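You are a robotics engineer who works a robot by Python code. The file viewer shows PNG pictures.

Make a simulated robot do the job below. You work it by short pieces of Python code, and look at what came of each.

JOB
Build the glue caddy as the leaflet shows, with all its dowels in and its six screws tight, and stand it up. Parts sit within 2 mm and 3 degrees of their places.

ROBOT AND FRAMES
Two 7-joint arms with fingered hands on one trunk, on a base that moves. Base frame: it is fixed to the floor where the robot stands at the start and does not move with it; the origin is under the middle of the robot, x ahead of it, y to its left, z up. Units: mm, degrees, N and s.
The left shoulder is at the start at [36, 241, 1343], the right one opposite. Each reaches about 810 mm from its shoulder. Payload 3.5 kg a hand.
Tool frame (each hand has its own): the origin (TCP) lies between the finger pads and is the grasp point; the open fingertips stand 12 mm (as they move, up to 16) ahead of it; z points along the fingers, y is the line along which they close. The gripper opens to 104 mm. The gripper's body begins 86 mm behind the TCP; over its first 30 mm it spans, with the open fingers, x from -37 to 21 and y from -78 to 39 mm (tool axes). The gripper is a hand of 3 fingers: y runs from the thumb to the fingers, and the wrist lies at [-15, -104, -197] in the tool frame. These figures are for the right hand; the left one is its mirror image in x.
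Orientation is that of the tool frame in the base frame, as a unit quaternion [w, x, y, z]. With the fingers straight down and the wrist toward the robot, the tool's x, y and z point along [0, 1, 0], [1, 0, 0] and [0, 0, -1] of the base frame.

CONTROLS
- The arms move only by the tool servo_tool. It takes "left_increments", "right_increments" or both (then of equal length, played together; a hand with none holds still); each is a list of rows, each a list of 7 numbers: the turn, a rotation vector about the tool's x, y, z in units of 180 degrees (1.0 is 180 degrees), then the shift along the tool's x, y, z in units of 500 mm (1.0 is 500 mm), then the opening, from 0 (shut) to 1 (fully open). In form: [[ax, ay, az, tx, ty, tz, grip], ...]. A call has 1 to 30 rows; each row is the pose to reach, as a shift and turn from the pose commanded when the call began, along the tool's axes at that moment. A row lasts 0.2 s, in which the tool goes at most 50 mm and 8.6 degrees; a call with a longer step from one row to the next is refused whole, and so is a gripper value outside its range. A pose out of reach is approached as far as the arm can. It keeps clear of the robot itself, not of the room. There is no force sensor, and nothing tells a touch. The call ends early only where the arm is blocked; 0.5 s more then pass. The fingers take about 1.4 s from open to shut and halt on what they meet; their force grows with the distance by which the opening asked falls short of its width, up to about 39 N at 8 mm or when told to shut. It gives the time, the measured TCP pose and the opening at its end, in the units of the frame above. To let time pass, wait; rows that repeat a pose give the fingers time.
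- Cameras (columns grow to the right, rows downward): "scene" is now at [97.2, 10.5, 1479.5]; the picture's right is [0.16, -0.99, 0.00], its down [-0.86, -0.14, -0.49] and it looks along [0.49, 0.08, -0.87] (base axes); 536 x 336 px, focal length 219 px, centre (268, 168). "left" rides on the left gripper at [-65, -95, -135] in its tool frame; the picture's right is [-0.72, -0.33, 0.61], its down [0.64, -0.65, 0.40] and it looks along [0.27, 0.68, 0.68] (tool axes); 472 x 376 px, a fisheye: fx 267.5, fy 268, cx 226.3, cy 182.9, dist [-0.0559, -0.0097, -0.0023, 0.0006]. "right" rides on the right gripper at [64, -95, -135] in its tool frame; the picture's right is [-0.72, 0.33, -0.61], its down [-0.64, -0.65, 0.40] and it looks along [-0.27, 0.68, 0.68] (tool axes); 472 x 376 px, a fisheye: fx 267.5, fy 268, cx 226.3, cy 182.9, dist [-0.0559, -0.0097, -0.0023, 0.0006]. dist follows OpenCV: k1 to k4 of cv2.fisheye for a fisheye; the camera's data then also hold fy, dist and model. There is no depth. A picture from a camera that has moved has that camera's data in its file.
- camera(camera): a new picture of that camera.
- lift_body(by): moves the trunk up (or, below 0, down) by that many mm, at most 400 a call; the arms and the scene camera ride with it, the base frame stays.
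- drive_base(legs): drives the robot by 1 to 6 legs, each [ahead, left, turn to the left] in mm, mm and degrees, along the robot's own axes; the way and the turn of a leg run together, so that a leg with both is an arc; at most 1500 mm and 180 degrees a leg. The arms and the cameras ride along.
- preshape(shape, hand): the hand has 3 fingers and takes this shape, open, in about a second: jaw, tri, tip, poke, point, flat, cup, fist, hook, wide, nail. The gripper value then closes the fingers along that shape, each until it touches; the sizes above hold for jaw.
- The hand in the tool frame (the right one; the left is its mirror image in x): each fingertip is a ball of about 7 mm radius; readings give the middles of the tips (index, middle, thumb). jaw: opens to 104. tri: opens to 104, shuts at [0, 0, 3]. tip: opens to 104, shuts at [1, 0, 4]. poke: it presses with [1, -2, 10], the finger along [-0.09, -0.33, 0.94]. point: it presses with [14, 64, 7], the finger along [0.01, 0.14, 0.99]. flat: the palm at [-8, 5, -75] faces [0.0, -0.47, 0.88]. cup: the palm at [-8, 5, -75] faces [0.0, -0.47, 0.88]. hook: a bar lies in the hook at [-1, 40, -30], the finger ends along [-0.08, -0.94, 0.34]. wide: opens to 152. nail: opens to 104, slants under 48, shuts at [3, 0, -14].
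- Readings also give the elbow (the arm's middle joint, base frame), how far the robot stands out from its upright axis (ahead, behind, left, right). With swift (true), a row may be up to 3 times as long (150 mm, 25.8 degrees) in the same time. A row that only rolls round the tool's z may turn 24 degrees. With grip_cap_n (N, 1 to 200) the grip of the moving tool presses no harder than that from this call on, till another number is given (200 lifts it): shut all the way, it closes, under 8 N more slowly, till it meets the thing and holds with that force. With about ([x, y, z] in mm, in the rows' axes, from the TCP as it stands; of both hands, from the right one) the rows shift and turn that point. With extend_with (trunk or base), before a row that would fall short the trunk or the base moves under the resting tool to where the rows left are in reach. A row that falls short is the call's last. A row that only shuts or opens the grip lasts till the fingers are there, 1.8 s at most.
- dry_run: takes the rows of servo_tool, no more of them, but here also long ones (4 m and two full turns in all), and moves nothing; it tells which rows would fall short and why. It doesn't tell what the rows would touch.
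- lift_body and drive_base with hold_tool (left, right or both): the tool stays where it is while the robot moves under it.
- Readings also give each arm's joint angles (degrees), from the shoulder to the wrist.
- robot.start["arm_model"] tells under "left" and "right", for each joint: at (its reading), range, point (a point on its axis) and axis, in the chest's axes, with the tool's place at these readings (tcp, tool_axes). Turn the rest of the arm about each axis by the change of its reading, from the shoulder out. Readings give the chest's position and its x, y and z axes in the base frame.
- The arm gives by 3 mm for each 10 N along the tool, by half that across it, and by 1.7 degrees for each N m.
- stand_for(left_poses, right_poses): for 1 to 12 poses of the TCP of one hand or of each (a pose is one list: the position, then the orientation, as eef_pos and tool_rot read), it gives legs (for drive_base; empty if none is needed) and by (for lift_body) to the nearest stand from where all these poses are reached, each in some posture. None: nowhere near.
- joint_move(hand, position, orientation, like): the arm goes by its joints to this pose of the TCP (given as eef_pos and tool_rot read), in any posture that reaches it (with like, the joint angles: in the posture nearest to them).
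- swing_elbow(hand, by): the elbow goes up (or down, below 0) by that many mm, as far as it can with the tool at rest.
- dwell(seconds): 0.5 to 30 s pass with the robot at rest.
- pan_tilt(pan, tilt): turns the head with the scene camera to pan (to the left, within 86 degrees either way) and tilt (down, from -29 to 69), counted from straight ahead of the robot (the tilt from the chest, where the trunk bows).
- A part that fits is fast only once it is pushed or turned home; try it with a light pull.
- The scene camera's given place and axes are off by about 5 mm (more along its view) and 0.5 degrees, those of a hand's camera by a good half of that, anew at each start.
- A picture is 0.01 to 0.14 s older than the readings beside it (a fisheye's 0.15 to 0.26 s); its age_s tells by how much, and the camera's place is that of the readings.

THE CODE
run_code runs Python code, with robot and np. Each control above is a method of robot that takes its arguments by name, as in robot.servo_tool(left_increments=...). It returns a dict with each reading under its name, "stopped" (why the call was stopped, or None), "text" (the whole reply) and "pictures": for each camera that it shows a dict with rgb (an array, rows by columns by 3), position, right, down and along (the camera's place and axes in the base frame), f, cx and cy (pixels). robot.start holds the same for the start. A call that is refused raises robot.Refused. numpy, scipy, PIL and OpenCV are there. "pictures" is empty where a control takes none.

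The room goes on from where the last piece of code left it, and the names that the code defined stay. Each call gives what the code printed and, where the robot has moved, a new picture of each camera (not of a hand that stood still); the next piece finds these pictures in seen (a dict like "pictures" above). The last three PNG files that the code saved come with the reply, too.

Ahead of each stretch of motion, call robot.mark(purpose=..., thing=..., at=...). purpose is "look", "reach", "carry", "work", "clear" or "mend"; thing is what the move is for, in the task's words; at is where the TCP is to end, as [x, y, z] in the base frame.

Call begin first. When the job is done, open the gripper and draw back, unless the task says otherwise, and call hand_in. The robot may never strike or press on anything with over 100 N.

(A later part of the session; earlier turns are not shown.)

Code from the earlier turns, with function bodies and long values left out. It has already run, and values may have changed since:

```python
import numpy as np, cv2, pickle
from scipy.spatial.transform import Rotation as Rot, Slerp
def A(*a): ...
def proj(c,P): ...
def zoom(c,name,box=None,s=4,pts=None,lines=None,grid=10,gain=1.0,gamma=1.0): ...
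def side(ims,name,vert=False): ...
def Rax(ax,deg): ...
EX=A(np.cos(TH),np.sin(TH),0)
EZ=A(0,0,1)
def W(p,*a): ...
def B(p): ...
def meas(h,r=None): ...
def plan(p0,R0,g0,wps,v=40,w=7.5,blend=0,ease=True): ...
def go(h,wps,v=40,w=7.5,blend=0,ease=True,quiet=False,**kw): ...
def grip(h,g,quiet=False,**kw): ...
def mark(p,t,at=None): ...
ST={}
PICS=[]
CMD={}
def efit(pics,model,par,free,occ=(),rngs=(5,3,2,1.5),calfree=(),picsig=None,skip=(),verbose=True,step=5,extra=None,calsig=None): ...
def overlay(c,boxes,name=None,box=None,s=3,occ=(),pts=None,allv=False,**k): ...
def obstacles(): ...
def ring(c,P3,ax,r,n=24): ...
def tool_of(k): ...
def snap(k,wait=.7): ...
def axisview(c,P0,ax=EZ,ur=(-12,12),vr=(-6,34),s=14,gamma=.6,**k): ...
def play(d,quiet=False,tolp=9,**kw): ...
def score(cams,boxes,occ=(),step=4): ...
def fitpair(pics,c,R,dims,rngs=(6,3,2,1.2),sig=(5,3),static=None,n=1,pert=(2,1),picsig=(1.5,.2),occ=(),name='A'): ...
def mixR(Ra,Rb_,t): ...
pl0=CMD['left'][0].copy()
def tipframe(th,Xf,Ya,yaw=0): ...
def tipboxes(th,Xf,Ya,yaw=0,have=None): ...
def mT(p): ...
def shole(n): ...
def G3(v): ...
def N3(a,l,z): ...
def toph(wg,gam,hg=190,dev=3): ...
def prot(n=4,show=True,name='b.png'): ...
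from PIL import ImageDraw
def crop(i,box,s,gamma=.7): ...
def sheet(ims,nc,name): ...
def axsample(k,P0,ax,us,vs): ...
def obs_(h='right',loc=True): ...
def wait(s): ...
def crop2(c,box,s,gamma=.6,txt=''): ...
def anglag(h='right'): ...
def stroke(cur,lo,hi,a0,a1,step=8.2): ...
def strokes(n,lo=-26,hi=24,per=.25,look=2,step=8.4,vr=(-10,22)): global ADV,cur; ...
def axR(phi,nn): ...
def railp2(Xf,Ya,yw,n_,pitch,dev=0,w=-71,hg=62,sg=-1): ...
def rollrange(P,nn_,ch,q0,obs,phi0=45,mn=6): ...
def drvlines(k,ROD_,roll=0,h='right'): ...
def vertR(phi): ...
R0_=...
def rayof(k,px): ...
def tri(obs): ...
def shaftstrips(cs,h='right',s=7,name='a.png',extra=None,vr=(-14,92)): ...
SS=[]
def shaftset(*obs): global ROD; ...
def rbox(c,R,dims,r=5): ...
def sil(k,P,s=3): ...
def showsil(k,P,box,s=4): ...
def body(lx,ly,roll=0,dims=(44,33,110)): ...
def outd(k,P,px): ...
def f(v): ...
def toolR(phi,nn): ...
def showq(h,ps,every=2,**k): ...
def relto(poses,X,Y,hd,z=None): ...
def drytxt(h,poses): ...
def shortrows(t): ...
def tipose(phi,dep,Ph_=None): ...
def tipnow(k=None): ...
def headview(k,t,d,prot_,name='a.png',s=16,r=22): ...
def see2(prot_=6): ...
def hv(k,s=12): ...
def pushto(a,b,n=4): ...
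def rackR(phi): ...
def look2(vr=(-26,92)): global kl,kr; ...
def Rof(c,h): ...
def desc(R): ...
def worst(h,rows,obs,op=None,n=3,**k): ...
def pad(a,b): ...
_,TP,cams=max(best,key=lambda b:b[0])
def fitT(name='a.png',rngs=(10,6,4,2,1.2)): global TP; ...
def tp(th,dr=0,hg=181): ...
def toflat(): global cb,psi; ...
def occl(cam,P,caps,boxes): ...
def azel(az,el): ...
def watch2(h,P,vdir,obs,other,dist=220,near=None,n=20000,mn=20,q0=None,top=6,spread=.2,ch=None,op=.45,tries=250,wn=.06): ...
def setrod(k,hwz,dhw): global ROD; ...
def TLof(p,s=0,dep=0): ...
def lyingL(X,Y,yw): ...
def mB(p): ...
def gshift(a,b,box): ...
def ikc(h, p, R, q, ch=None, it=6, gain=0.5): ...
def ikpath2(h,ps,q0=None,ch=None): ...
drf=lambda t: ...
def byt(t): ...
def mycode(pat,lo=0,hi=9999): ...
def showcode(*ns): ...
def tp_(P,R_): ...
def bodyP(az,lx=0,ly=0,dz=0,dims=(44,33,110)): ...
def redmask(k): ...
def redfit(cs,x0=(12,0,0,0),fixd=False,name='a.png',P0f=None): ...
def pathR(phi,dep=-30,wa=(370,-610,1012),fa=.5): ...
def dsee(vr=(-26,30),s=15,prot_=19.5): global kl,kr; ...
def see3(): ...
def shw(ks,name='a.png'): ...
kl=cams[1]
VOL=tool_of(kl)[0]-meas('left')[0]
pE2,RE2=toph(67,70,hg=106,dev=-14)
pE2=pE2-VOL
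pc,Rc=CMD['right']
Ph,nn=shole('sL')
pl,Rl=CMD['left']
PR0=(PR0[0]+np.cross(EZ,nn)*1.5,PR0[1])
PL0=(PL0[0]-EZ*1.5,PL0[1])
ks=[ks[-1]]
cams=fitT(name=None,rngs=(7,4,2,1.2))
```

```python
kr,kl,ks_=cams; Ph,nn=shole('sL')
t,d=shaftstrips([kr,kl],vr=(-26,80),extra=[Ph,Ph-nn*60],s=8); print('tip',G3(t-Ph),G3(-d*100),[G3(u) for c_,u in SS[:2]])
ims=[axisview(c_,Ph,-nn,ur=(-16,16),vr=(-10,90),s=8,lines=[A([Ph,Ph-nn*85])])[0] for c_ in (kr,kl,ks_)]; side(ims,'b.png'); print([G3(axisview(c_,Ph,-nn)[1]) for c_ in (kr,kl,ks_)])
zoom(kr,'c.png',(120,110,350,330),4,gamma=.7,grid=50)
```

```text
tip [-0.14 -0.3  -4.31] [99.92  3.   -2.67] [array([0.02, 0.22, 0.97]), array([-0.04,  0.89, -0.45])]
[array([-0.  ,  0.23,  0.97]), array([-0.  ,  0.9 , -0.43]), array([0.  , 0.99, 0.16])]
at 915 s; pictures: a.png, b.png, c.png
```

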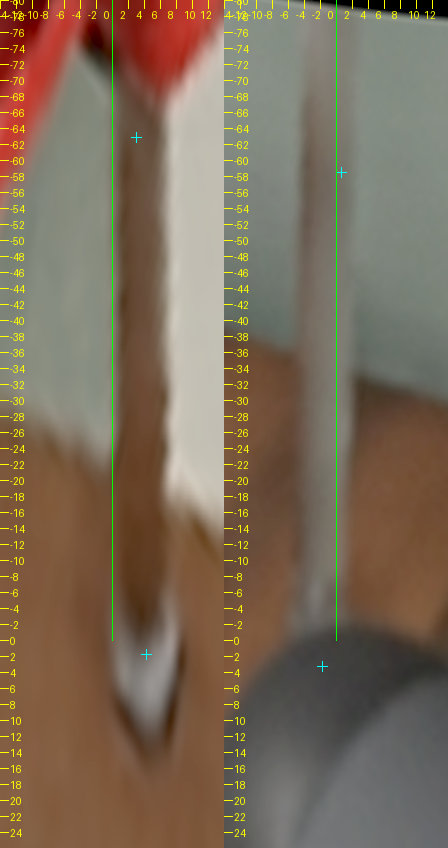

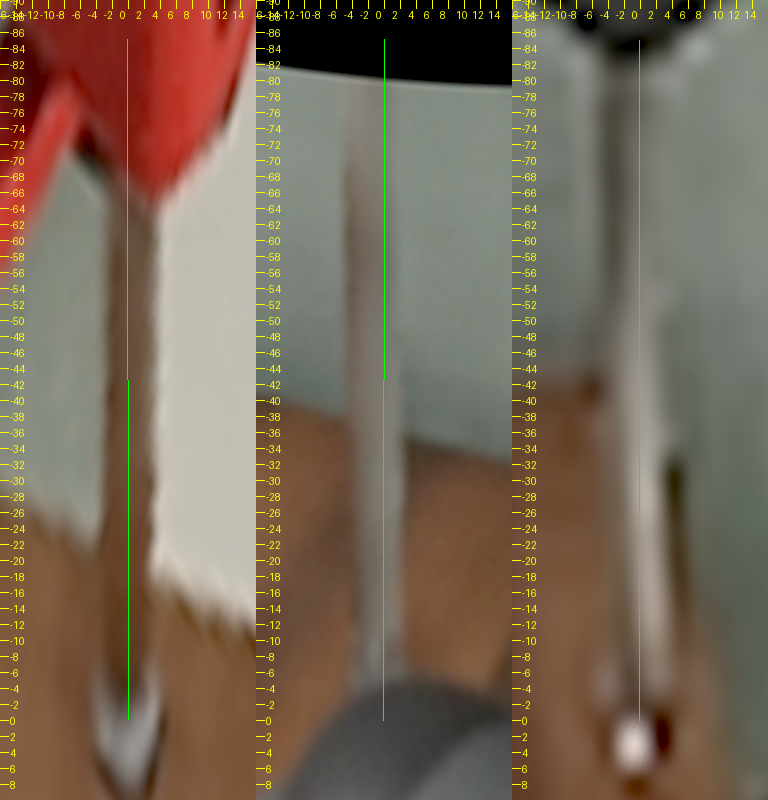

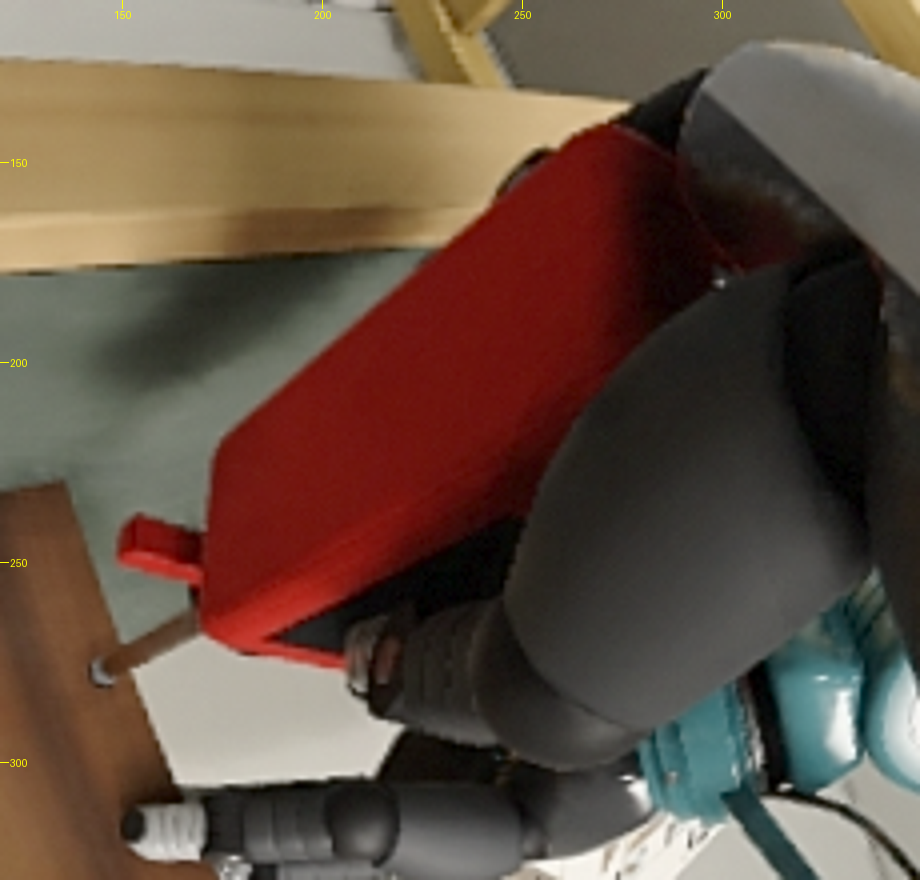

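```python
play({'right':[(CMD['right'][0],CMD['right'][1],0)]*2},grip_cap_n=200,quiet=True,tolp=30)
ks=[see3()]; pushto(24,17,3); ks.append(see3())
for i in range(3): wait(.6); ks.append(see3())
shw(ks); print(ST['r']['right_fingertips']); cams=fitT(name=None,rngs=(7,4,2,1.2))
```

```text
915.6 left moved -1.2 R adv 8.1 lag [-11.3    2.93  -4.04] ang [-0.97  0.81  0.33] Llag [11.48  1.24  6.1 ] 32.8 Ltips y [19.4, 18.1, -7.4]
916.7 left moved -6.1 R adv 11.6 lag [-13.81   2.65  -4.44] ang [-1.15  0.95  0.66] Llag [10.55  0.77  6.  ] 32.8 Ltips y [20.3, 23.4, -3.1]
917.4 left moved -6.1 R adv 11.7 lag [-13.72   2.62  -4.44] ang [-0.96  1.09  0.41] Llag [10.55  0.77  6.  ] 32.8 Ltips y [20.3, 23.4, -3.1]
918.0 left moved -6.0 R adv 11.7 lag [-13.72   2.62  -4.44] ang [-0.96  1.09  0.41] Llag [10.68  0.84  6.  ] 32.8 Ltips y [20.3, 23.4, -3.1]
918.6 left moved -6.0 R adv 11.8 lag [-13.59   2.68  -4.34] ang [-0.96  1.09  0.41] Llag [10.68  0.84  6.  ] 32.8 Ltips y [20.3, 23.4, -3.1]
[[9.3, 21.7, 3.1], [-7.4, 30.1, 4.3], [-12.8, -22.2, 0.0]]
0.61 {'th': 85.2, 'Xf': 426.7, 'Ya': -422.7, 'yw': -4.5}
TCP h,w,n [107.32  69.37  -4.61] tips [[112.9, 68.4, 17.2], [96.7, 73.8, 18.9], [106.9, 69.5, -7.9]] y axis [0.02 0.34 0.94]
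at 919 s; pictures: scene, right, left, a.png
```

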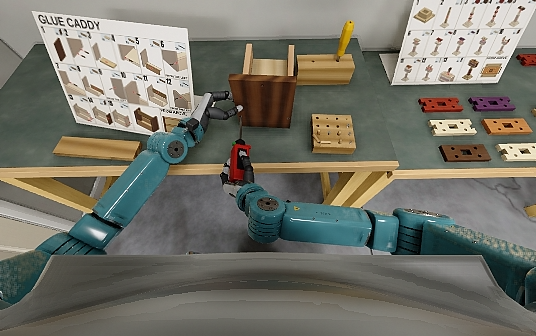

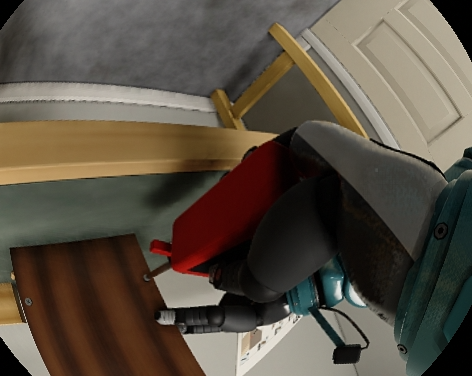

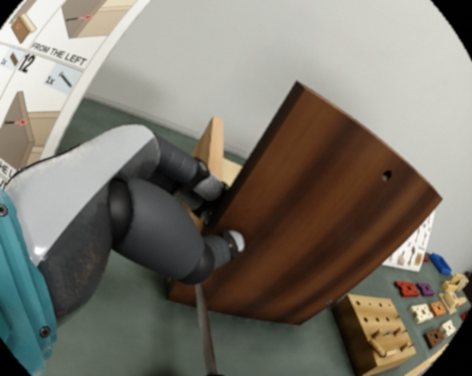

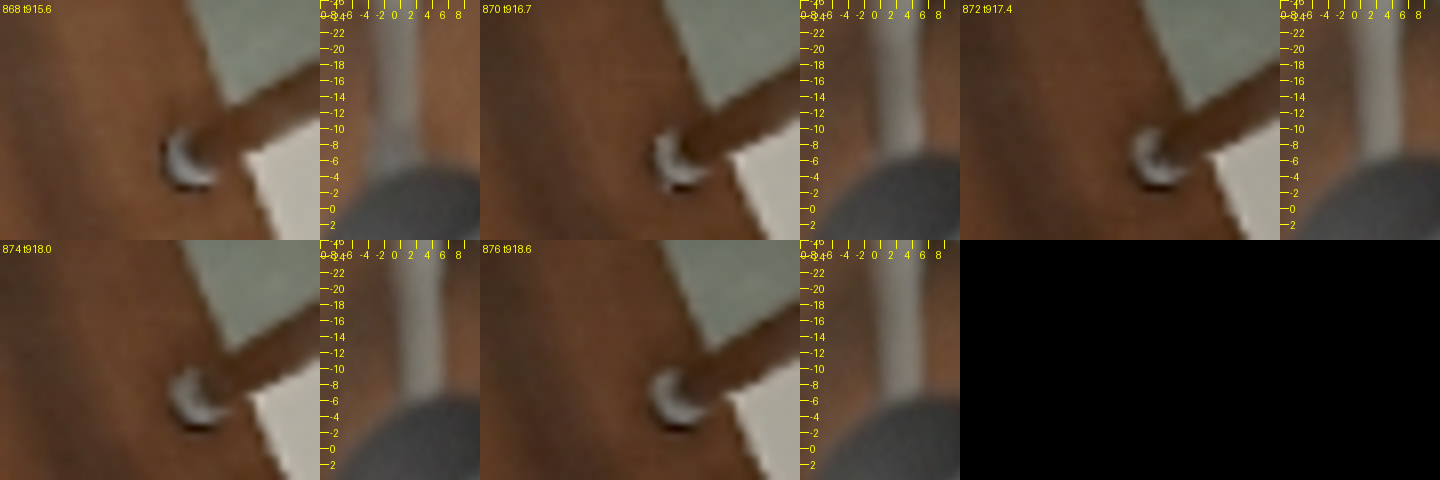

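```python
best=None
pics=[snap(k_) for k_ in ('right','left','scene')]
for th0,yw0 in [(85,-4.5),(84,-1),(82,-2),(86,0),(83,-3)]:
    T0=dict(TP); T0.update(th=th0,yw=yw0,Xf=430)
    T1,_,cams=efit(pics,mT,T0,dict(th=6,Xf=12,Ya=8,yw=5),rngs=(10,6,4,2,1.2),picsig=(1.5,.2),step=4,verbose=False); s_=score(cams,mT(T1))[0]
    print(round(s_,2),{k_:round(float(T1[k_]),1) for k_ in ['th','Xf','Ya','yw']})
    if best is None or s_>best[0]: best=(s_,T1,cams)
TP=best[1]; cams=best[2]
side([overlay(cams[1],mT(TP),None,s=1.6,gamma=.7),overlay(cams[2],mT(TP),None,box=(210,30,370,170),s=5,gamma=.7,pts=[W(526,-515.5,804),W(557,-519,804)])],'a.png')
```

```text
0.78 {'th': 82.5, 'Xf': 427.4, 'Ya': -420.9, 'yw': -5.1}
0.78 {'th': 82.5, 'Xf': 427.4, 'Ya': -420.9, 'yw': -5.1}
0.78 {'th': 82.5, 'Xf': 427.4, 'Ya': -420.9, 'yw': -5.1}
0.78 {'th': 82.5, 'Xf': 427.4, 'Ya': -420.9, 'yw': -5.1}
0.78 {'th': 82.5, 'Xf': 427.4, 'Ya': -420.9, 'yw': -5.1}
at 919 s; pictures: a.png
```

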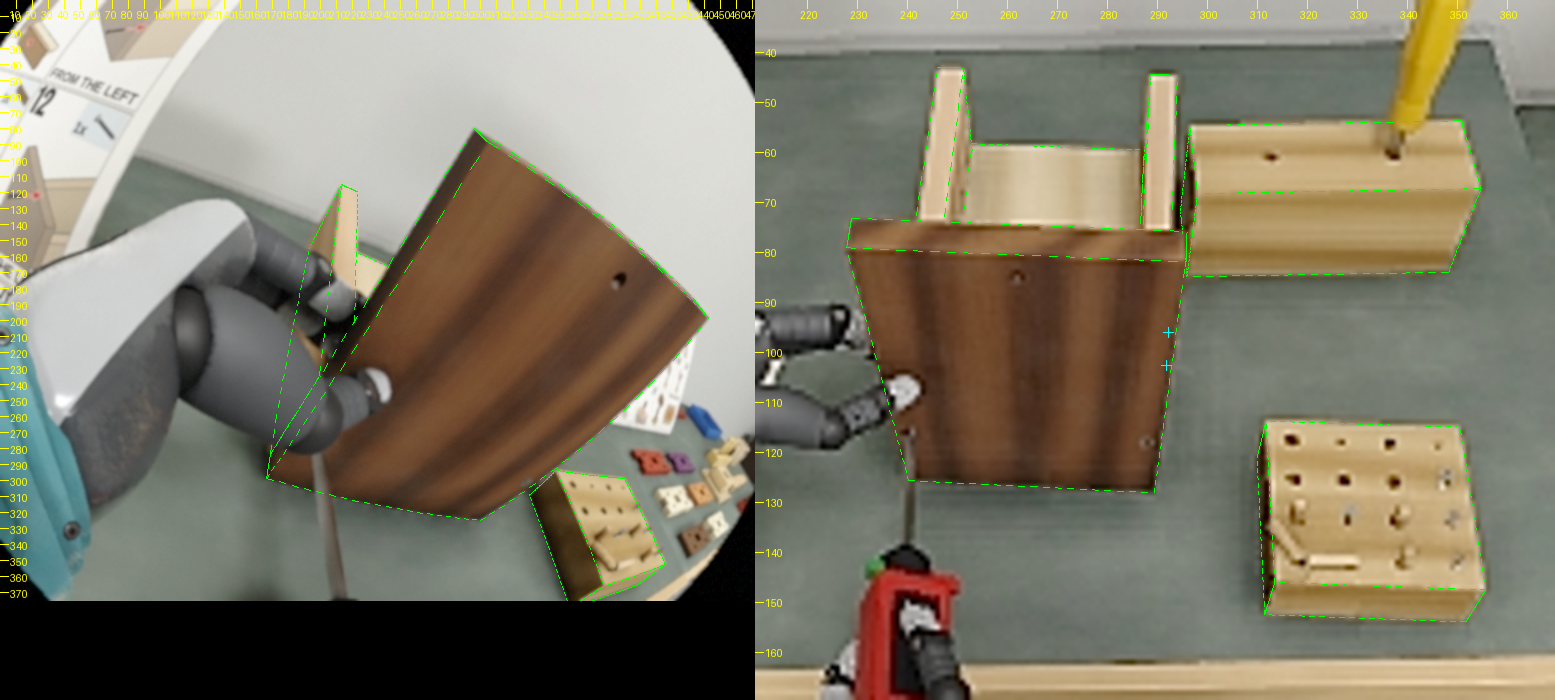

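```python
nf=tipframe(90,TP['Xf'],TP['Ya'],TP['yw'])[3]
kl=cams[1]; VOL=tool_of(kl)[0]-meas('left')[0]
o,a,b,n=tipframe(TP['th'],TP['Xf'],TP['Ya'],TP['yw']); hwn=np.stack([a,b,n],1).T@(tool_of(kl)[0]-o); print(hwn)
o2,a2,b2,n2=tipframe(90,TP['Xf'],TP['Ya'],TP['yw'])
pLf=o2+a2*(hwn[0]-3)+b2*hwn[1]+n2*8-VOL
pl,Rl=CMD['left']; pc,Rc=CMD['right']; print(G3(pLf-pl))
fl=[.12,.25,.38,.5,.62,.74,.85,.94,1,1]; fr=[1,2.5,4,5,6,6.5,7,7.5,8,8]
rowsL=[(pl+(pLf-pl)*f_,Rl,0) for f_ in fl]; rowsR=[(pc-nn*x+EZ*min(x,4)*-.6,Rc,0) for x in fr]
mark('work','screw',rowsR[-1][0])
play({'left':rowsL,'right':rowsR},quiet=True,tolp=30); k=see3()
TP['th']=90; cams=fitT(name='a.png')
```

```text
[108.44  67.37  -1.54]
[34.31 -1.19  4.14]
921.0 left moved 17.5 R adv 17.4 lag [0.07 1.35 1.46] ang [ 0.05 -0.01 -0.09] Llag [-0.15 -1.58  2.56] 30.8 Ltips y [16.5, 17.4, -8.5]
0.84 {'th': 90.1, 'Xf': 433.0, 'Ya': -424.5, 'yw': -3.6}
TCP h,w,n [106.63  69.51   3.22] tips [[112.3, 68.0, 20.6], [96.0, 73.2, 21.4], [106.2, 66.8, -4.8]] y axis [0.09 0.31 0.95]
at 921 s; pictures: scene, right, left, a.png
```

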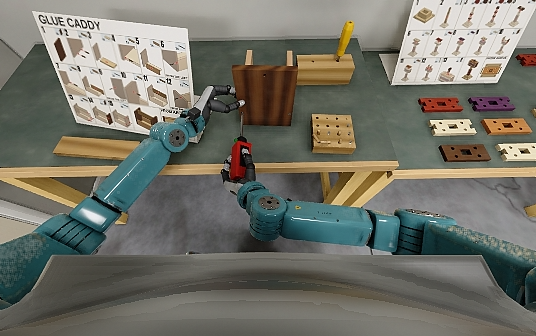

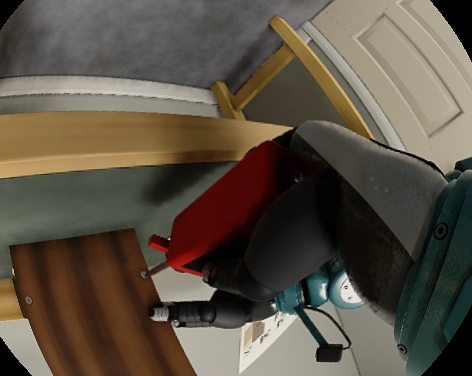

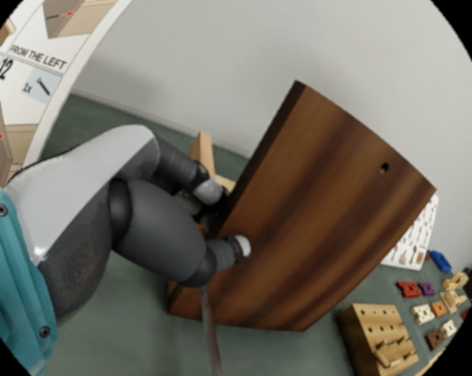

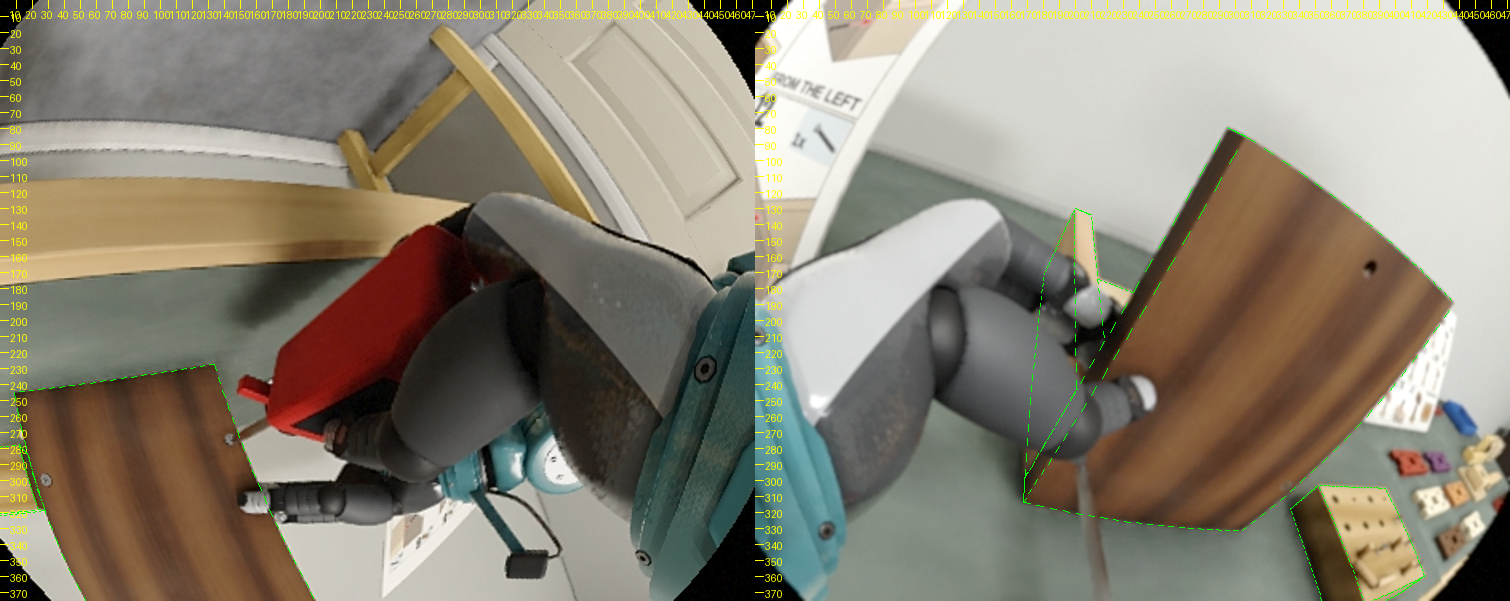

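```python
Ph,nn=shole('sL'); pc,Rc=CMD['right']
mark('clear','screw',pc-nn*22)
play({'right':[(pc-nn*x+N3(0,-x*.6,x*.4),Rc,0) for x in (3,9,16,22)]},grip_cap_n=25); print(ST['r']['right_fingertips'])
cams=fitT(name=None,rngs=(4,2,1.2)); kr,kl,ks_=cams; Ph,nn=shole('sL'); ka=dict(kr); ka['rgb']=prot(4)['rgb']
ims=[]
for nm in ('sL','sR'):
    P_h=shole(nm)[0]; uv=proj(kr,P_h); ims.append(zoom(ka,None,(int(uv[0]-10),int(uv[1]-10),int(uv[0]+11),int(uv[1]+11)),24,gamma=.7,grid=5,lines=[ring(kr,P_h,nn,4.2)]))
side(ims,'a.png')
```

```text
right bench [ 259.15 -370.87  868.4 ] off [-0.52 -0.6   0.26] ang [-0.01 -0.23  0.01] open 33.1 q [30.4, 14.7, -84.3, 109.7, -29.6, -63.4, -55.1] elbow [  36. -717.  955.]
t 922.8 robot bench [-138.41 -425.27] head 16.2 chest z 1228.9 stopped None
[[6.8, 23.0, 3.9], [-10.4, 28.2, 5.1], [-12.3, -24.5, 1.1]]
0.86 {'th': 90.1, 'Xf': 433.3, 'Ya': -424.8, 'yw': -3.7}
TCP h,w,n [106.72  69.47   3.16] tips [[112.4, 68.0, 20.5], [96.9, 73.6, 21.4], [106.3, 66.7, -4.9]] y axis [0.09 0.31 0.95]
at 923 s; pictures: scene, right, a.png
```

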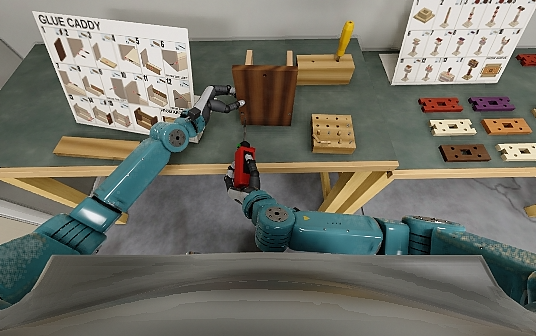

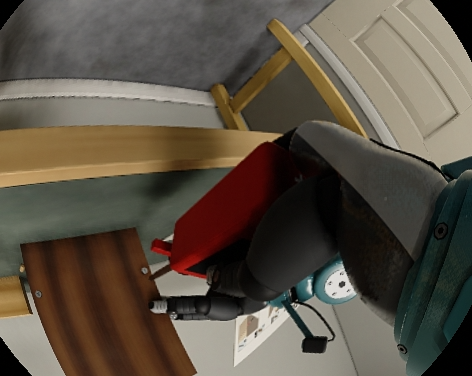

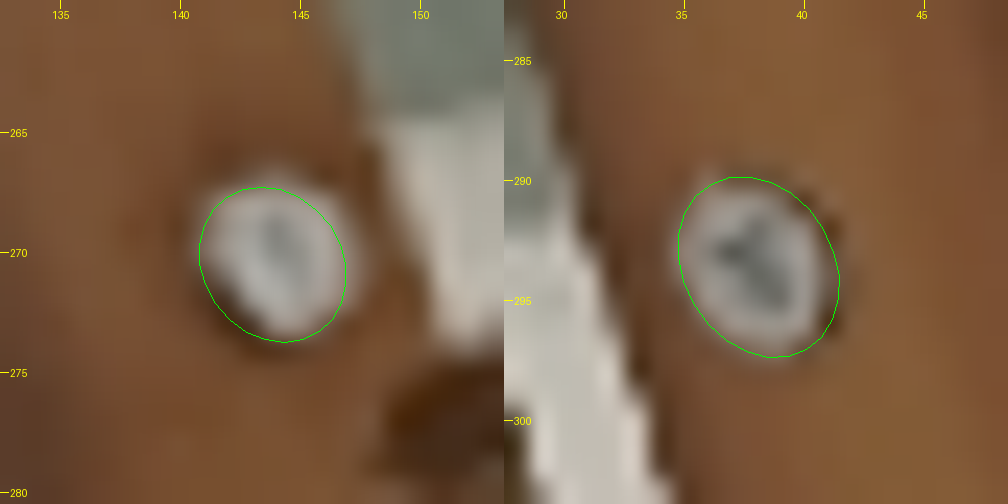

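```python
pl,Rl=CMD['left']; VOL=tool_of(kl)[0]-meas('left')[0]
tb=tipboxes(90,TP['Xf'],TP['Ya'],TP['yw']); obsA=[o_ for o_ in obstacles() if o_.name!='red']+tb
ptp,Rtp=toph(45,63,hg=195,dev=-5); pw=ptp-Rtp[:,2]*62-nn*45-VOL
psL=plan(pl,Rl,.36,[(pl+nn*5-Rl[:,2]*4,Rl,.36),(pl+nn*2-Rl[:,2]*27+EZ*8,Rl,.36),(pl-nn*30-Rl[:,2]*34+EZ*50,mixR(Rl,Rtp,.4),.38),(pw,Rtp,.42)],blend=8,v=18,w=5)
print(worst('left',psL,obsA,n=4),shortrows(drytxt('left',psL)),len(psL))
mark('clear','caddy side',pw)
play({'left':[(pl+nn*2,Rl,.2),(pl+nn*4,Rl,.33),(pl+nn*4,Rl,.36)]+psL[1:]},grip_cap_n=200)
cams=fitT(name=None,rngs=(4,2,1.2)); kr,kl,ks_=cams
ka=dict(kl); ka['rgb']=np.mean([snap('left')['rgb'].astype(float) for _ in range(4)],0).astype(np.uint8)
side([axisview(ka,shole(nm)[0],-nn,ur=(-10,10),vr=(-8,8),s=28,lines=[A([shole(nm)[0]-np.cross(EZ,nn)*6,shole(nm)[0]+np.cross(EZ,nn)*6])])[0] for nm in ('sL','sR')],'a.png'); print([G3(kl['position']-shole(nm)[0]) for nm in ('sL','sR')])
```

```text
(np.float64(0.1), 37, [(8, 'palm', 'leaf'), (9, 'thumb', 'side'), (10, 'fing', 'leaf'), (19, 'fing', 'side')]) ok 11
left bench [ 398.99 -322.58 1023.9 ] off [ 0.14 -0.14  0.12] ang [0.08 0.01 0.25] open 41.5 q [34.7, 42.4, -31.4, 107.1, 68.6, -37.7, 54.0] elbow [  59.    4. 1033.]
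t 926.4 robot bench [-138.41 -425.27] head 16.2 chest z 1228.5 stopped None
0.84 {'th': 89.9, 'Xf': 433.2, 'Ya': -424.7, 'yw': -3.6}
TCP h,w,n [223.55 100.47 -39.78] tips [[228.2, 96.9, -11.7], [213.7, 104.1, -11.2], [219.7, 95.8, -68.6]] y axis [0.04 0.08 1.  ]
[array([-146.21,  108.81,  280.91]), array([-146.38,  250.81,  280.91])]
at 926 s; pictures: scene, left, a.png
```

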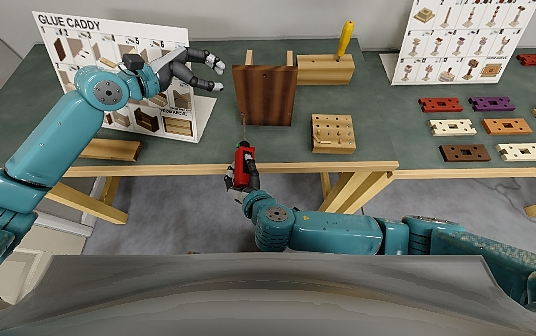

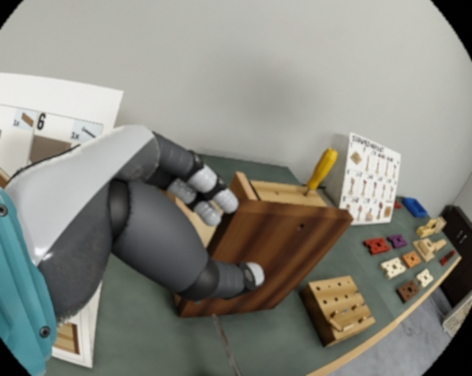

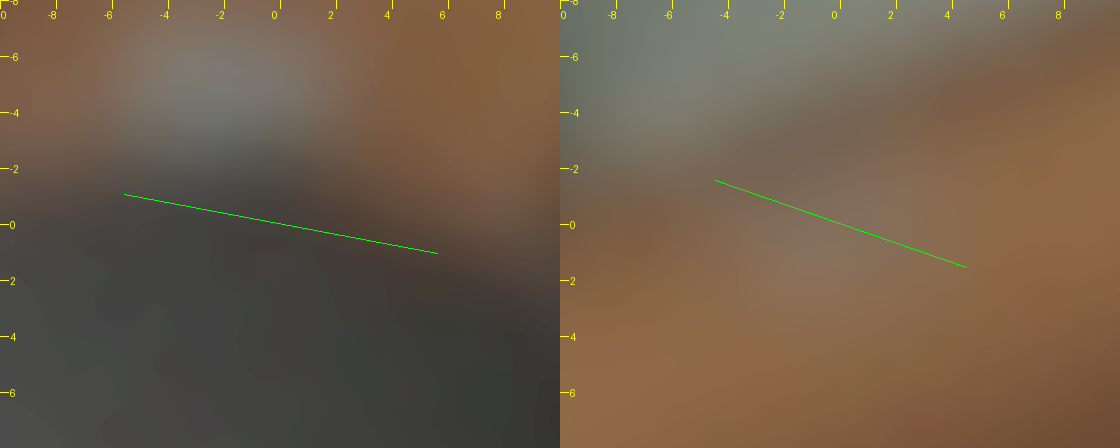

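```python
Ph,nn=shole('sL'); uv=proj(kl,Ph); print(uv)
a_=zoom(ka,None,(int(uv[0]-25),int(uv[1]-20),int(uv[0]+35),int(uv[1]+35)),12,gamma=.7,lines=[ring(kl,Ph,nn,4.2)])
sa=dict(ks_); sa['rgb']=np.mean([snap('scene')['rgb'].astype(float) for _ in range(4)],0).astype(np.uint8)
b_=zoom(sa,None,(228,100,300,135),12,gamma=.7,lines=[ring(ks_,Ph,nn,4.2),ring(ks_,shole('sR')[0],nn,4.2)])
side([a_,b_],'a.png')
```

```text
[194.99 299.12]
at 926 s; pictures: a.png
```

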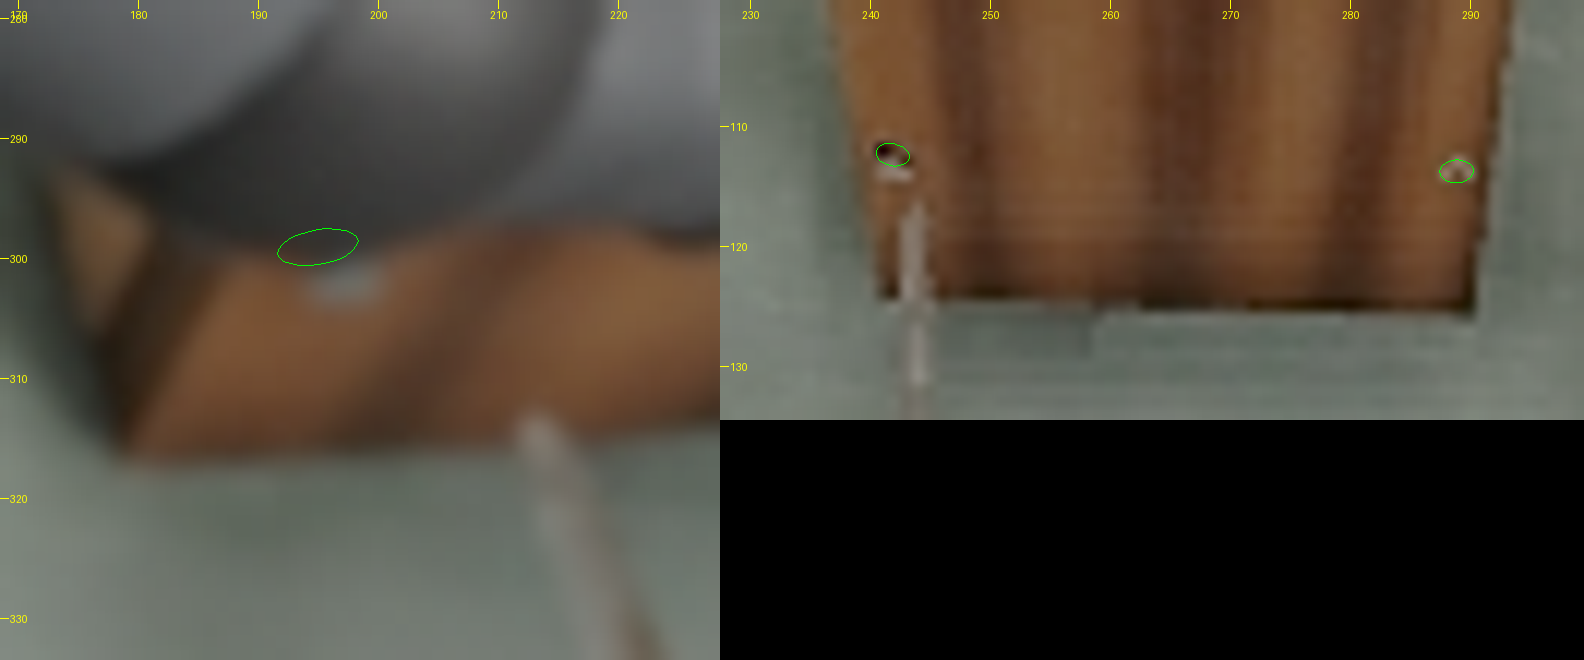

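```python
def refit(t,T0):
    pics=[[c_ for c_ in PICS if c_['name']==n_ and abs(c_['t']-t)<.06] for n_ in ('right','left','scene')]; pics=[p_[0] for p_ in pics if p_]
    T1,_,cams=efit(pics,mT,T0,dict(th=3,Xf=8,Ya=8,yw=5),rngs=(7,4,2,1.2),picsig=(1.5,.2),step=4,verbose=False); return T1,cams
ts_=sorted(set(round(c_['t'],1) for c_ in PICS if c_['t']>885 and c_['name']=='scene' and 'masks' not in c_ or c_['t']>885 and c_['name']=='scene')); print(ts_)
def sidepair(t,T0):
    T1,cams=refit(t,T0); o,a,b,n=tipframe(T1['th'],T1['Xf'],T1['Ya'],T1['yw']); Pq=o+a*58+b*71; ims=[]
    for c_ in cams:
        if c_['name']=='right': continue
        im=axisview(c_,Pq,-n,ur=(-9,9),vr=(-6,16),s=14,lines=[A([Pq-b*6,Pq+b*6])])[0]; ImageDraw.Draw(im).text((30,im.height-14),'%s %.1f'%(c_['name'],t),fill=(255,255,255)); ims.append(im)
    return ims
ims=[]
for t,(Xf_,Ya_,yw_) in [(904.7,(418.8,-424,1.5)),(908.3,(418.7,-424,1.7)),(912.8,(420.2,-422.6,.8)),(915.0,(421,-422,-.2)),(921.0,(433,-424.5,-3.6)),(926.4,(433.2,-424.7,-3.6))]:
    T0=dict(TP); T0.update(th=90,Xf=Xf_,Ya=Ya_,yw=yw_)
    try: ims+=sidepair(t,T0)
    except Exception as e: print(t,e)
sheet(ims,6,'a.png')
```

```text
[891.3, 897.4, 903.5, 904.7, 908.3, 912.8, 915.0, 918.6, 921.0, 922.8, 926.4]
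at 926 s; pictures: a.png
```

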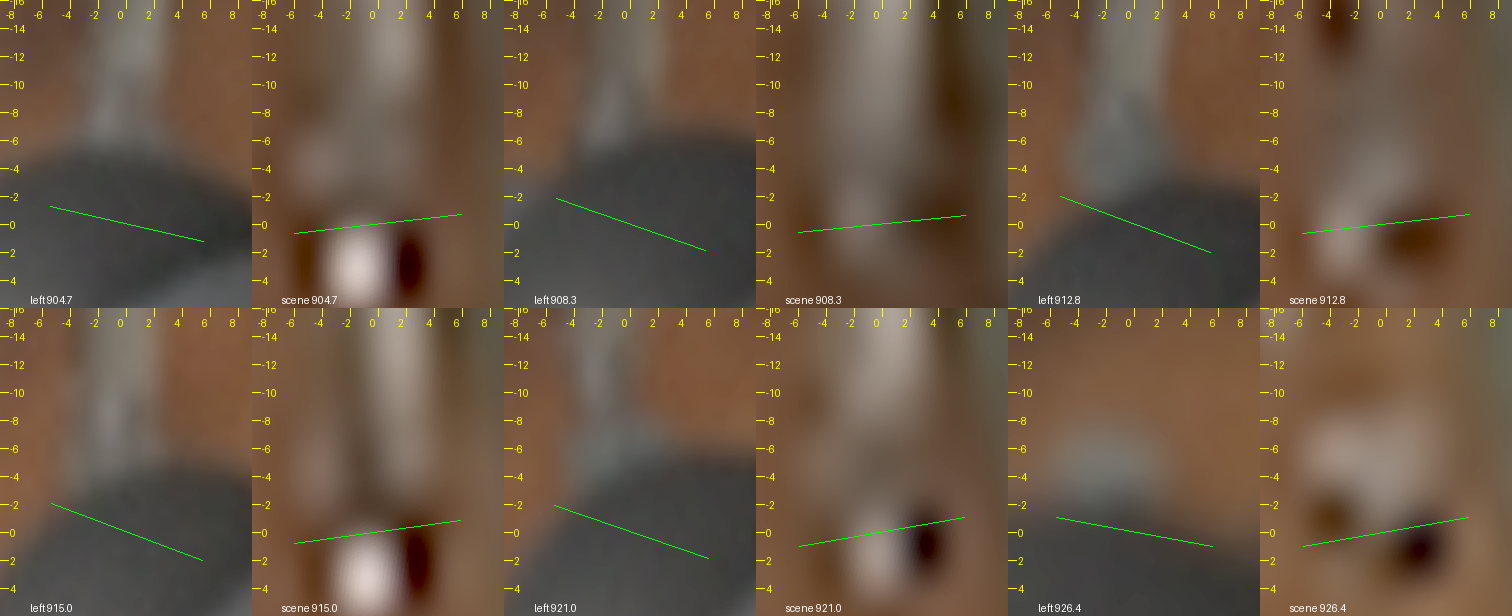

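```python
def pt(n_,t): return [c_ for c_ in PICS if c_['name']==n_ and abs(c_['t']-t)<.06][0]
tl=[893.7,895.3,897.4,899.8,901.9,903.5,904.7,910.3,911.7,912.8,913.8,914.4,915.0,915.6,916.7,917.4,918.0,918.6]
ims=[]
for t in tl:
    c_=pt('left',t); box=(198,286,222,326) if t<905 else (192,280,216,320)
    im=crop(c_,box,7,.7); ims.append(im)
sheet(ims,9,'a.png')
ims=[crop(pt('right',t),(136,262,166,286),7,.7) for t in tl]; sheet(ims,6,'b.png')
```

```text
at 926 s; pictures: a.png, b.png
```

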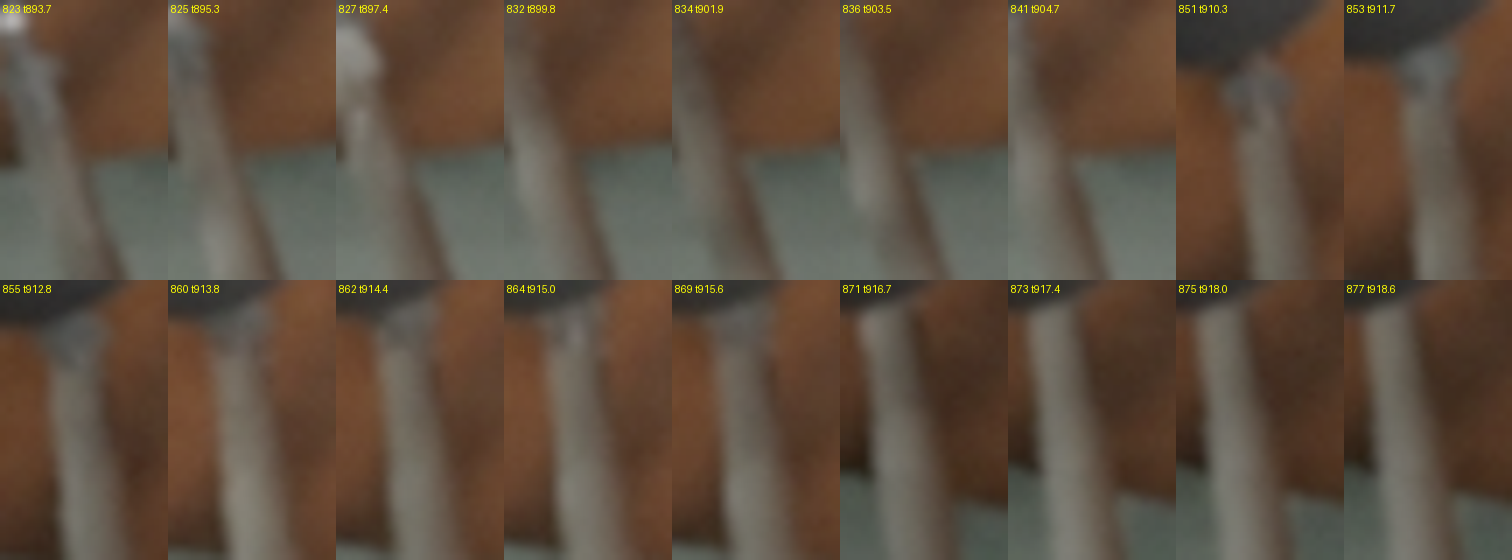

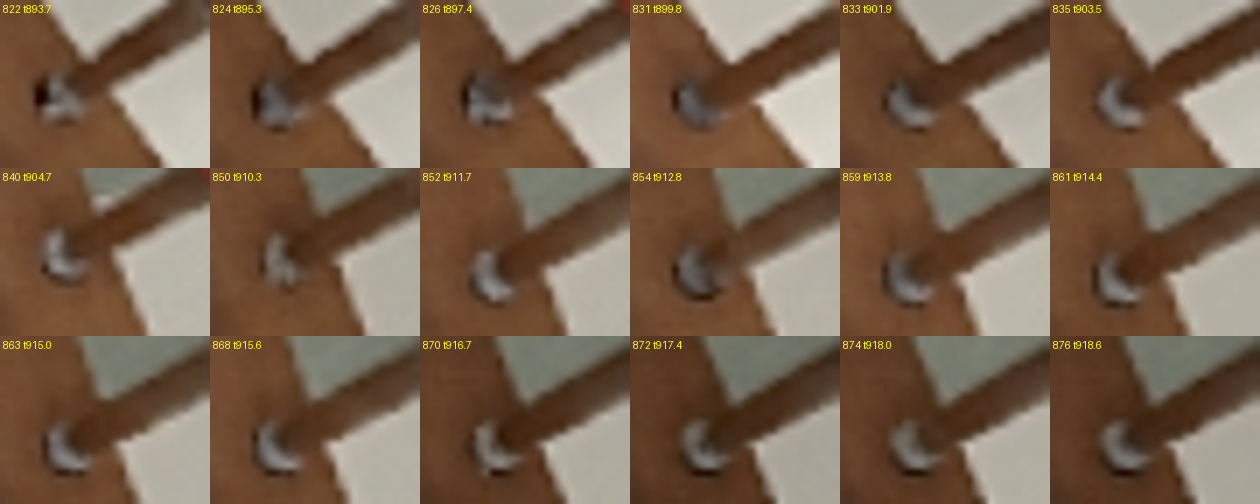

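```python
R_=[c_ for c_ in PICS if c_['name']=='right' and 595<c_['t']<665]; seen_=set(); lst=[]
for c_ in R_:
    if c_['t'] in seen_: continue
    seen_.add(c_['t']); lst.append(c_)
n8=Rax(EZ,7.9)@EX; p0=None
for c_ in lst:
    p=A(c_['right_eef_pos']); pl_=A(c_['left_eef_pos'])
    if B(p)[2]>900: continue
    if p0 is None: p0=p; pl0=pl_; R0_=Rof(c_,'right')
    rv=np.degrees(Rot.from_matrix(Rof(c_,'right')@R0_.T).as_rotvec())
    print(c_['t'],'R',round((p-p0)@n8,1),round((p-p0)@np.cross(EZ,n8),1),round((p-p0)[2],1),'roll',round(rv@n8,2),'L',round((pl_-pl0)@n8,1),c_['right_fingertips'][2])
ims=[crop(c_,(124,256,164,286),6,.7) for c_ in lst if B(A(c_['right_eef_pos']))[2]<900]; sheet(ims,7,'a.png')
```

```text
599.9 R 0.0 0.0 0.0 roll 0.0 L 0.0 [1.4, -25.9, 2.5]
606.3 R 0.0 0.1 0.0 roll 0.0 L 140.6 [1.4, -25.9, 2.5]
607.6 R 17.4 1.1 -0.5 roll -0.11 L 141.4 [1.4, -25.9, 2.5]
608.9 R 25.1 1.5 -3.6 roll -0.2 L 141.4 [-2.2, -26.3, 3.5]
610.0 R 25.3 1.9 -3.2 roll -0.34 L 141.5 [-0.7, -26.8, 3.5]
611.0 R 25.3 1.6 -3.2 roll -0.29 L 141.6 [0.4, -25.2, 3.4]
612.0 R 25.4 1.6 -3.2 roll -0.29 L 141.6 [0.4, -25.2, 3.4]
613.5 R 29.7 1.8 -3.8 roll -0.57 L 141.5 [-9.1, -24.7, 2.3]
616.5 R 32.0 0.6 -4.3 roll -0.64 L 141.4 [-10.3, -24.8, 1.2]
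618.4 R 32.3 0.7 -4.2 roll -0.64 L 141.4 [-10.3, -24.8, 1.2]
619.4 R 32.4 0.6 -4.1 roll -0.64 L 141.4 [-10.3, -24.8, 1.2]
620.4 R 32.4 0.7 -4.1 roll -0.64 L 141.3 [-10.3, -24.8, 1.2]
621.2 R 33.8 3.6 -4.0 roll -0.64 L 141.3 [-10.8, -25.0, 1.3]
623.8 R 35.6 2.8 -2.7 roll -0.67 L 141.3 [-10.8, -25.0, 1.3]
626.6 R 34.5 1.6 -2.7 roll -0.59 L 140.9 [-12.1, -25.0, 0.9]
629.2 R 38.3 2.0 -4.0 roll -0.66 L 141.2 [-12.1, -25.0, 0.9]
631.4 R 38.8 1.9 -4.0 roll -0.66 L 141.1 [-12.1, -25.0, 0.9]
632.3 R 39.5 4.5 -4.9 roll -0.82 L 141.3 [-12.9, -24.9, 1.6]
634.6 R 40.9 3.3 -4.0 roll -1.03 L 141.2 [-12.9, -24.9, 1.6]
635.4 R 41.1 3.4 -4.0 roll -0.83 L 141.2 [-12.9, -24.9, 1.6]
636.6 R 41.2 3.3 -4.0 roll -0.83 L 141.2 [-12.9, -24.9, 1.6]
637.1 R 41.3 3.5 -3.9 roll -0.83 L 141.2 [-12.9, -24.9, 1.6]
637.7 R 41.3 3.4 -4.0 roll -0.83 L 141.1 [-12.9, -24.9, 1.6]
638.2 R 41.3 3.4 -3.9 roll -0.83 L 141.1 [-12.9, -24.9, 1.6]
638.7 R 41.3 3.5 -3.9 roll -0.83 L 141.1 [-12.9, -24.9, 1.6]
639.2 R 41.3 3.5 -3.9 roll -0.83 L 141.1 [-12.9, -24.9, 1.6]
639.7 R 41.4 3.6 -3.9 roll -0.83 L 141.1 [-12.9, -24.9, 1.6]
640.2 R 41.4 3.4 -3.8 roll -0.83 L 141.1 [-12.9, -24.9, 1.6]
641.1 R 45.2 5.0 -4.4 roll -0.85 L 139.5 [-14.7, -25.0, 0.9]
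643.0 R 46.7 5.1 -5.5 roll -0.98 L 140.5 [-15.7, -25.2, 0.1]
643.5 R 46.8 5.2 -5.5 roll -0.98 L 140.5 [-15.7, -25.2, 0.1]
644.4 R 46.9 5.4 -5.4 roll -0.98 L 140.4 [-15.7, -25.2, 0.1]
645.0 R 47.0 5.4 -5.4 roll -0.98 L 140.5 [-15.7, -25.2, 0.1]
645.5 R 47.0 5.4 -5.4 roll -0.98 L 140.4 [-15.7, -25.2, 0.1]
646.0 R 47.1 5.3 -5.4 roll -0.98 L 140.4 [-15.7, -25.2, 0.1]
647.2 R 45.6 -0.6 -1.6 roll -23.28 L 140.7 [-12.1, -25.0, 1.1]
649.4 R 27.4 -0.0 0.8 roll -23.1 L 141.2 [-14.1, -24.8, 1.2]
at 926 s; pictures: a.png
```

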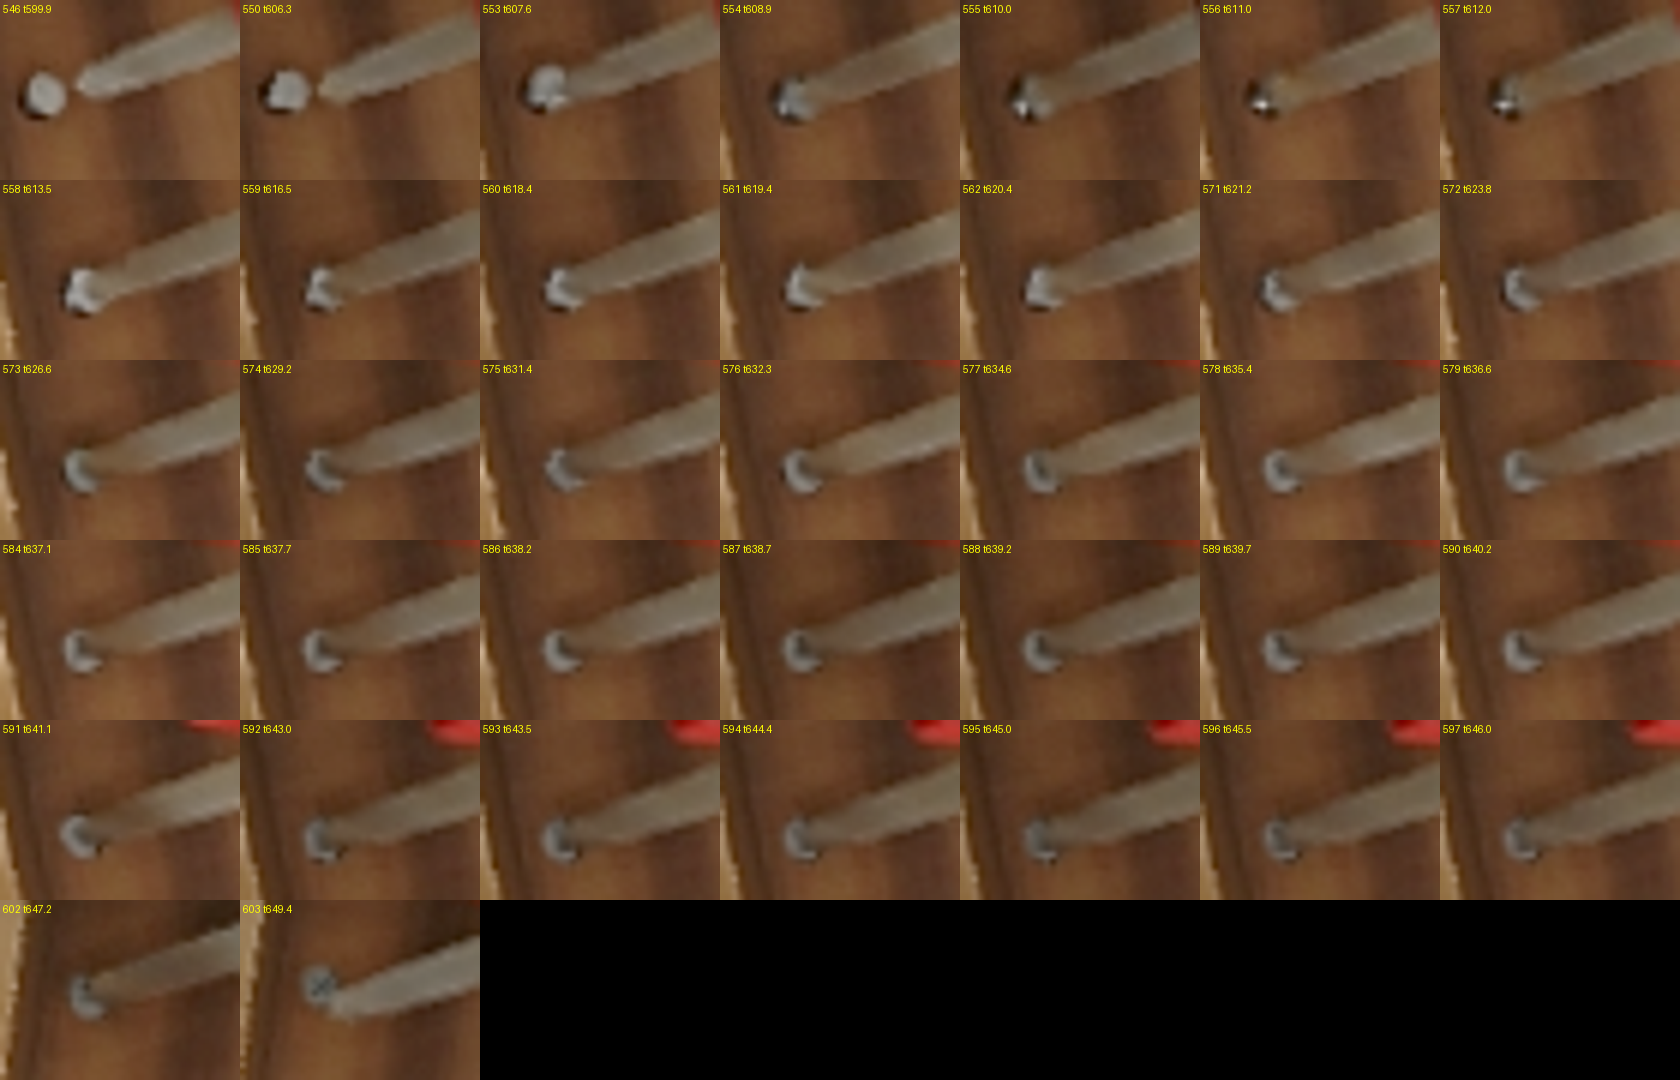

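```python
cams=fitT(name=None,rngs=(4,2,1.2)); kr,kl,ks_=cams; Ph,nn=shole('sL')
def avg(k,n=6):
    o=dict(k); o['rgb']=np.mean([snap(k['name'])['rgb'].astype(float) for _ in range(n)],0).round().astype(np.uint8); return o
ka=avg(kr); o,a,b,n=tipframe(90,TP['Xf'],TP['Ya'],TP['yw'])
uv=proj(kr,Ph); edge=proj(kr,A([o+b*79.85+a*z_ for z_ in np.linspace(30,90,7)]))
im1=zoom(ka,None,(int(uv[0]-12),int(uv[1]-12),int(uv[0]+14),int(uv[1]+13)),26,gamma=.7,grid=5,lines=[ring(kr,Ph,nn,4.2),edge],pts=None)
im2=zoom(ka,None,(int(uv[0]-12),int(uv[1]-12),int(uv[0]+14),int(uv[1]+13)),26,gamma=.7,grid=5,lines=[ring(kr,Ph-nn*4.5,nn,4.),edge],pts=None)
side([im1,im2],'a.png'); print(G3(kr['position']-Ph),proj(kr,Ph),proj(kr,Ph-nn*4.5),proj(kr,Ph+b),proj(kr,Ph+a))
def railT(nm):
    st=[b_ for b_ in mT(TP) if b_.name!=nm]; b0=[b_ for b_ in mT(TP) if b_.name==nm][0]
    bx,cs=fitpair([kr,kl,ks_],b0.c,b0.R,(79.65,17.65,249.7),static=st,rngs=(3,2,1.2),sig=(2,1)); print(nm,np.stack([a,b,n],1).T@(bx.c-b0.c),np.stack([a,b,n],1).T@np.degrees(Rot.from_matrix(bx.R@b0.R.T).as_rotvec()))
railT('railL')
```

```text
0.84 {'th': 89.9, 'Xf': 433.2, 'Ya': -424.7, 'yw': -3.6}
TCP h,w,n [223.52 100.38 -39.75] tips [[228.1, 96.8, -11.7], [213.7, 104.0, -11.1], [219.7, 95.7, -68.5]] y axis [0.04 0.08 1.  ]
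[-301.87 -145.39   31.48] [144.09 271.07] [145.45 270.32] [144.77 270.89] [144.37 271.82]
score [  0.85 608.  ]
railL [-0.36 -0.68 -0.15] [-0.01  0.12  0.31]
at 926 s; pictures: a.png
```

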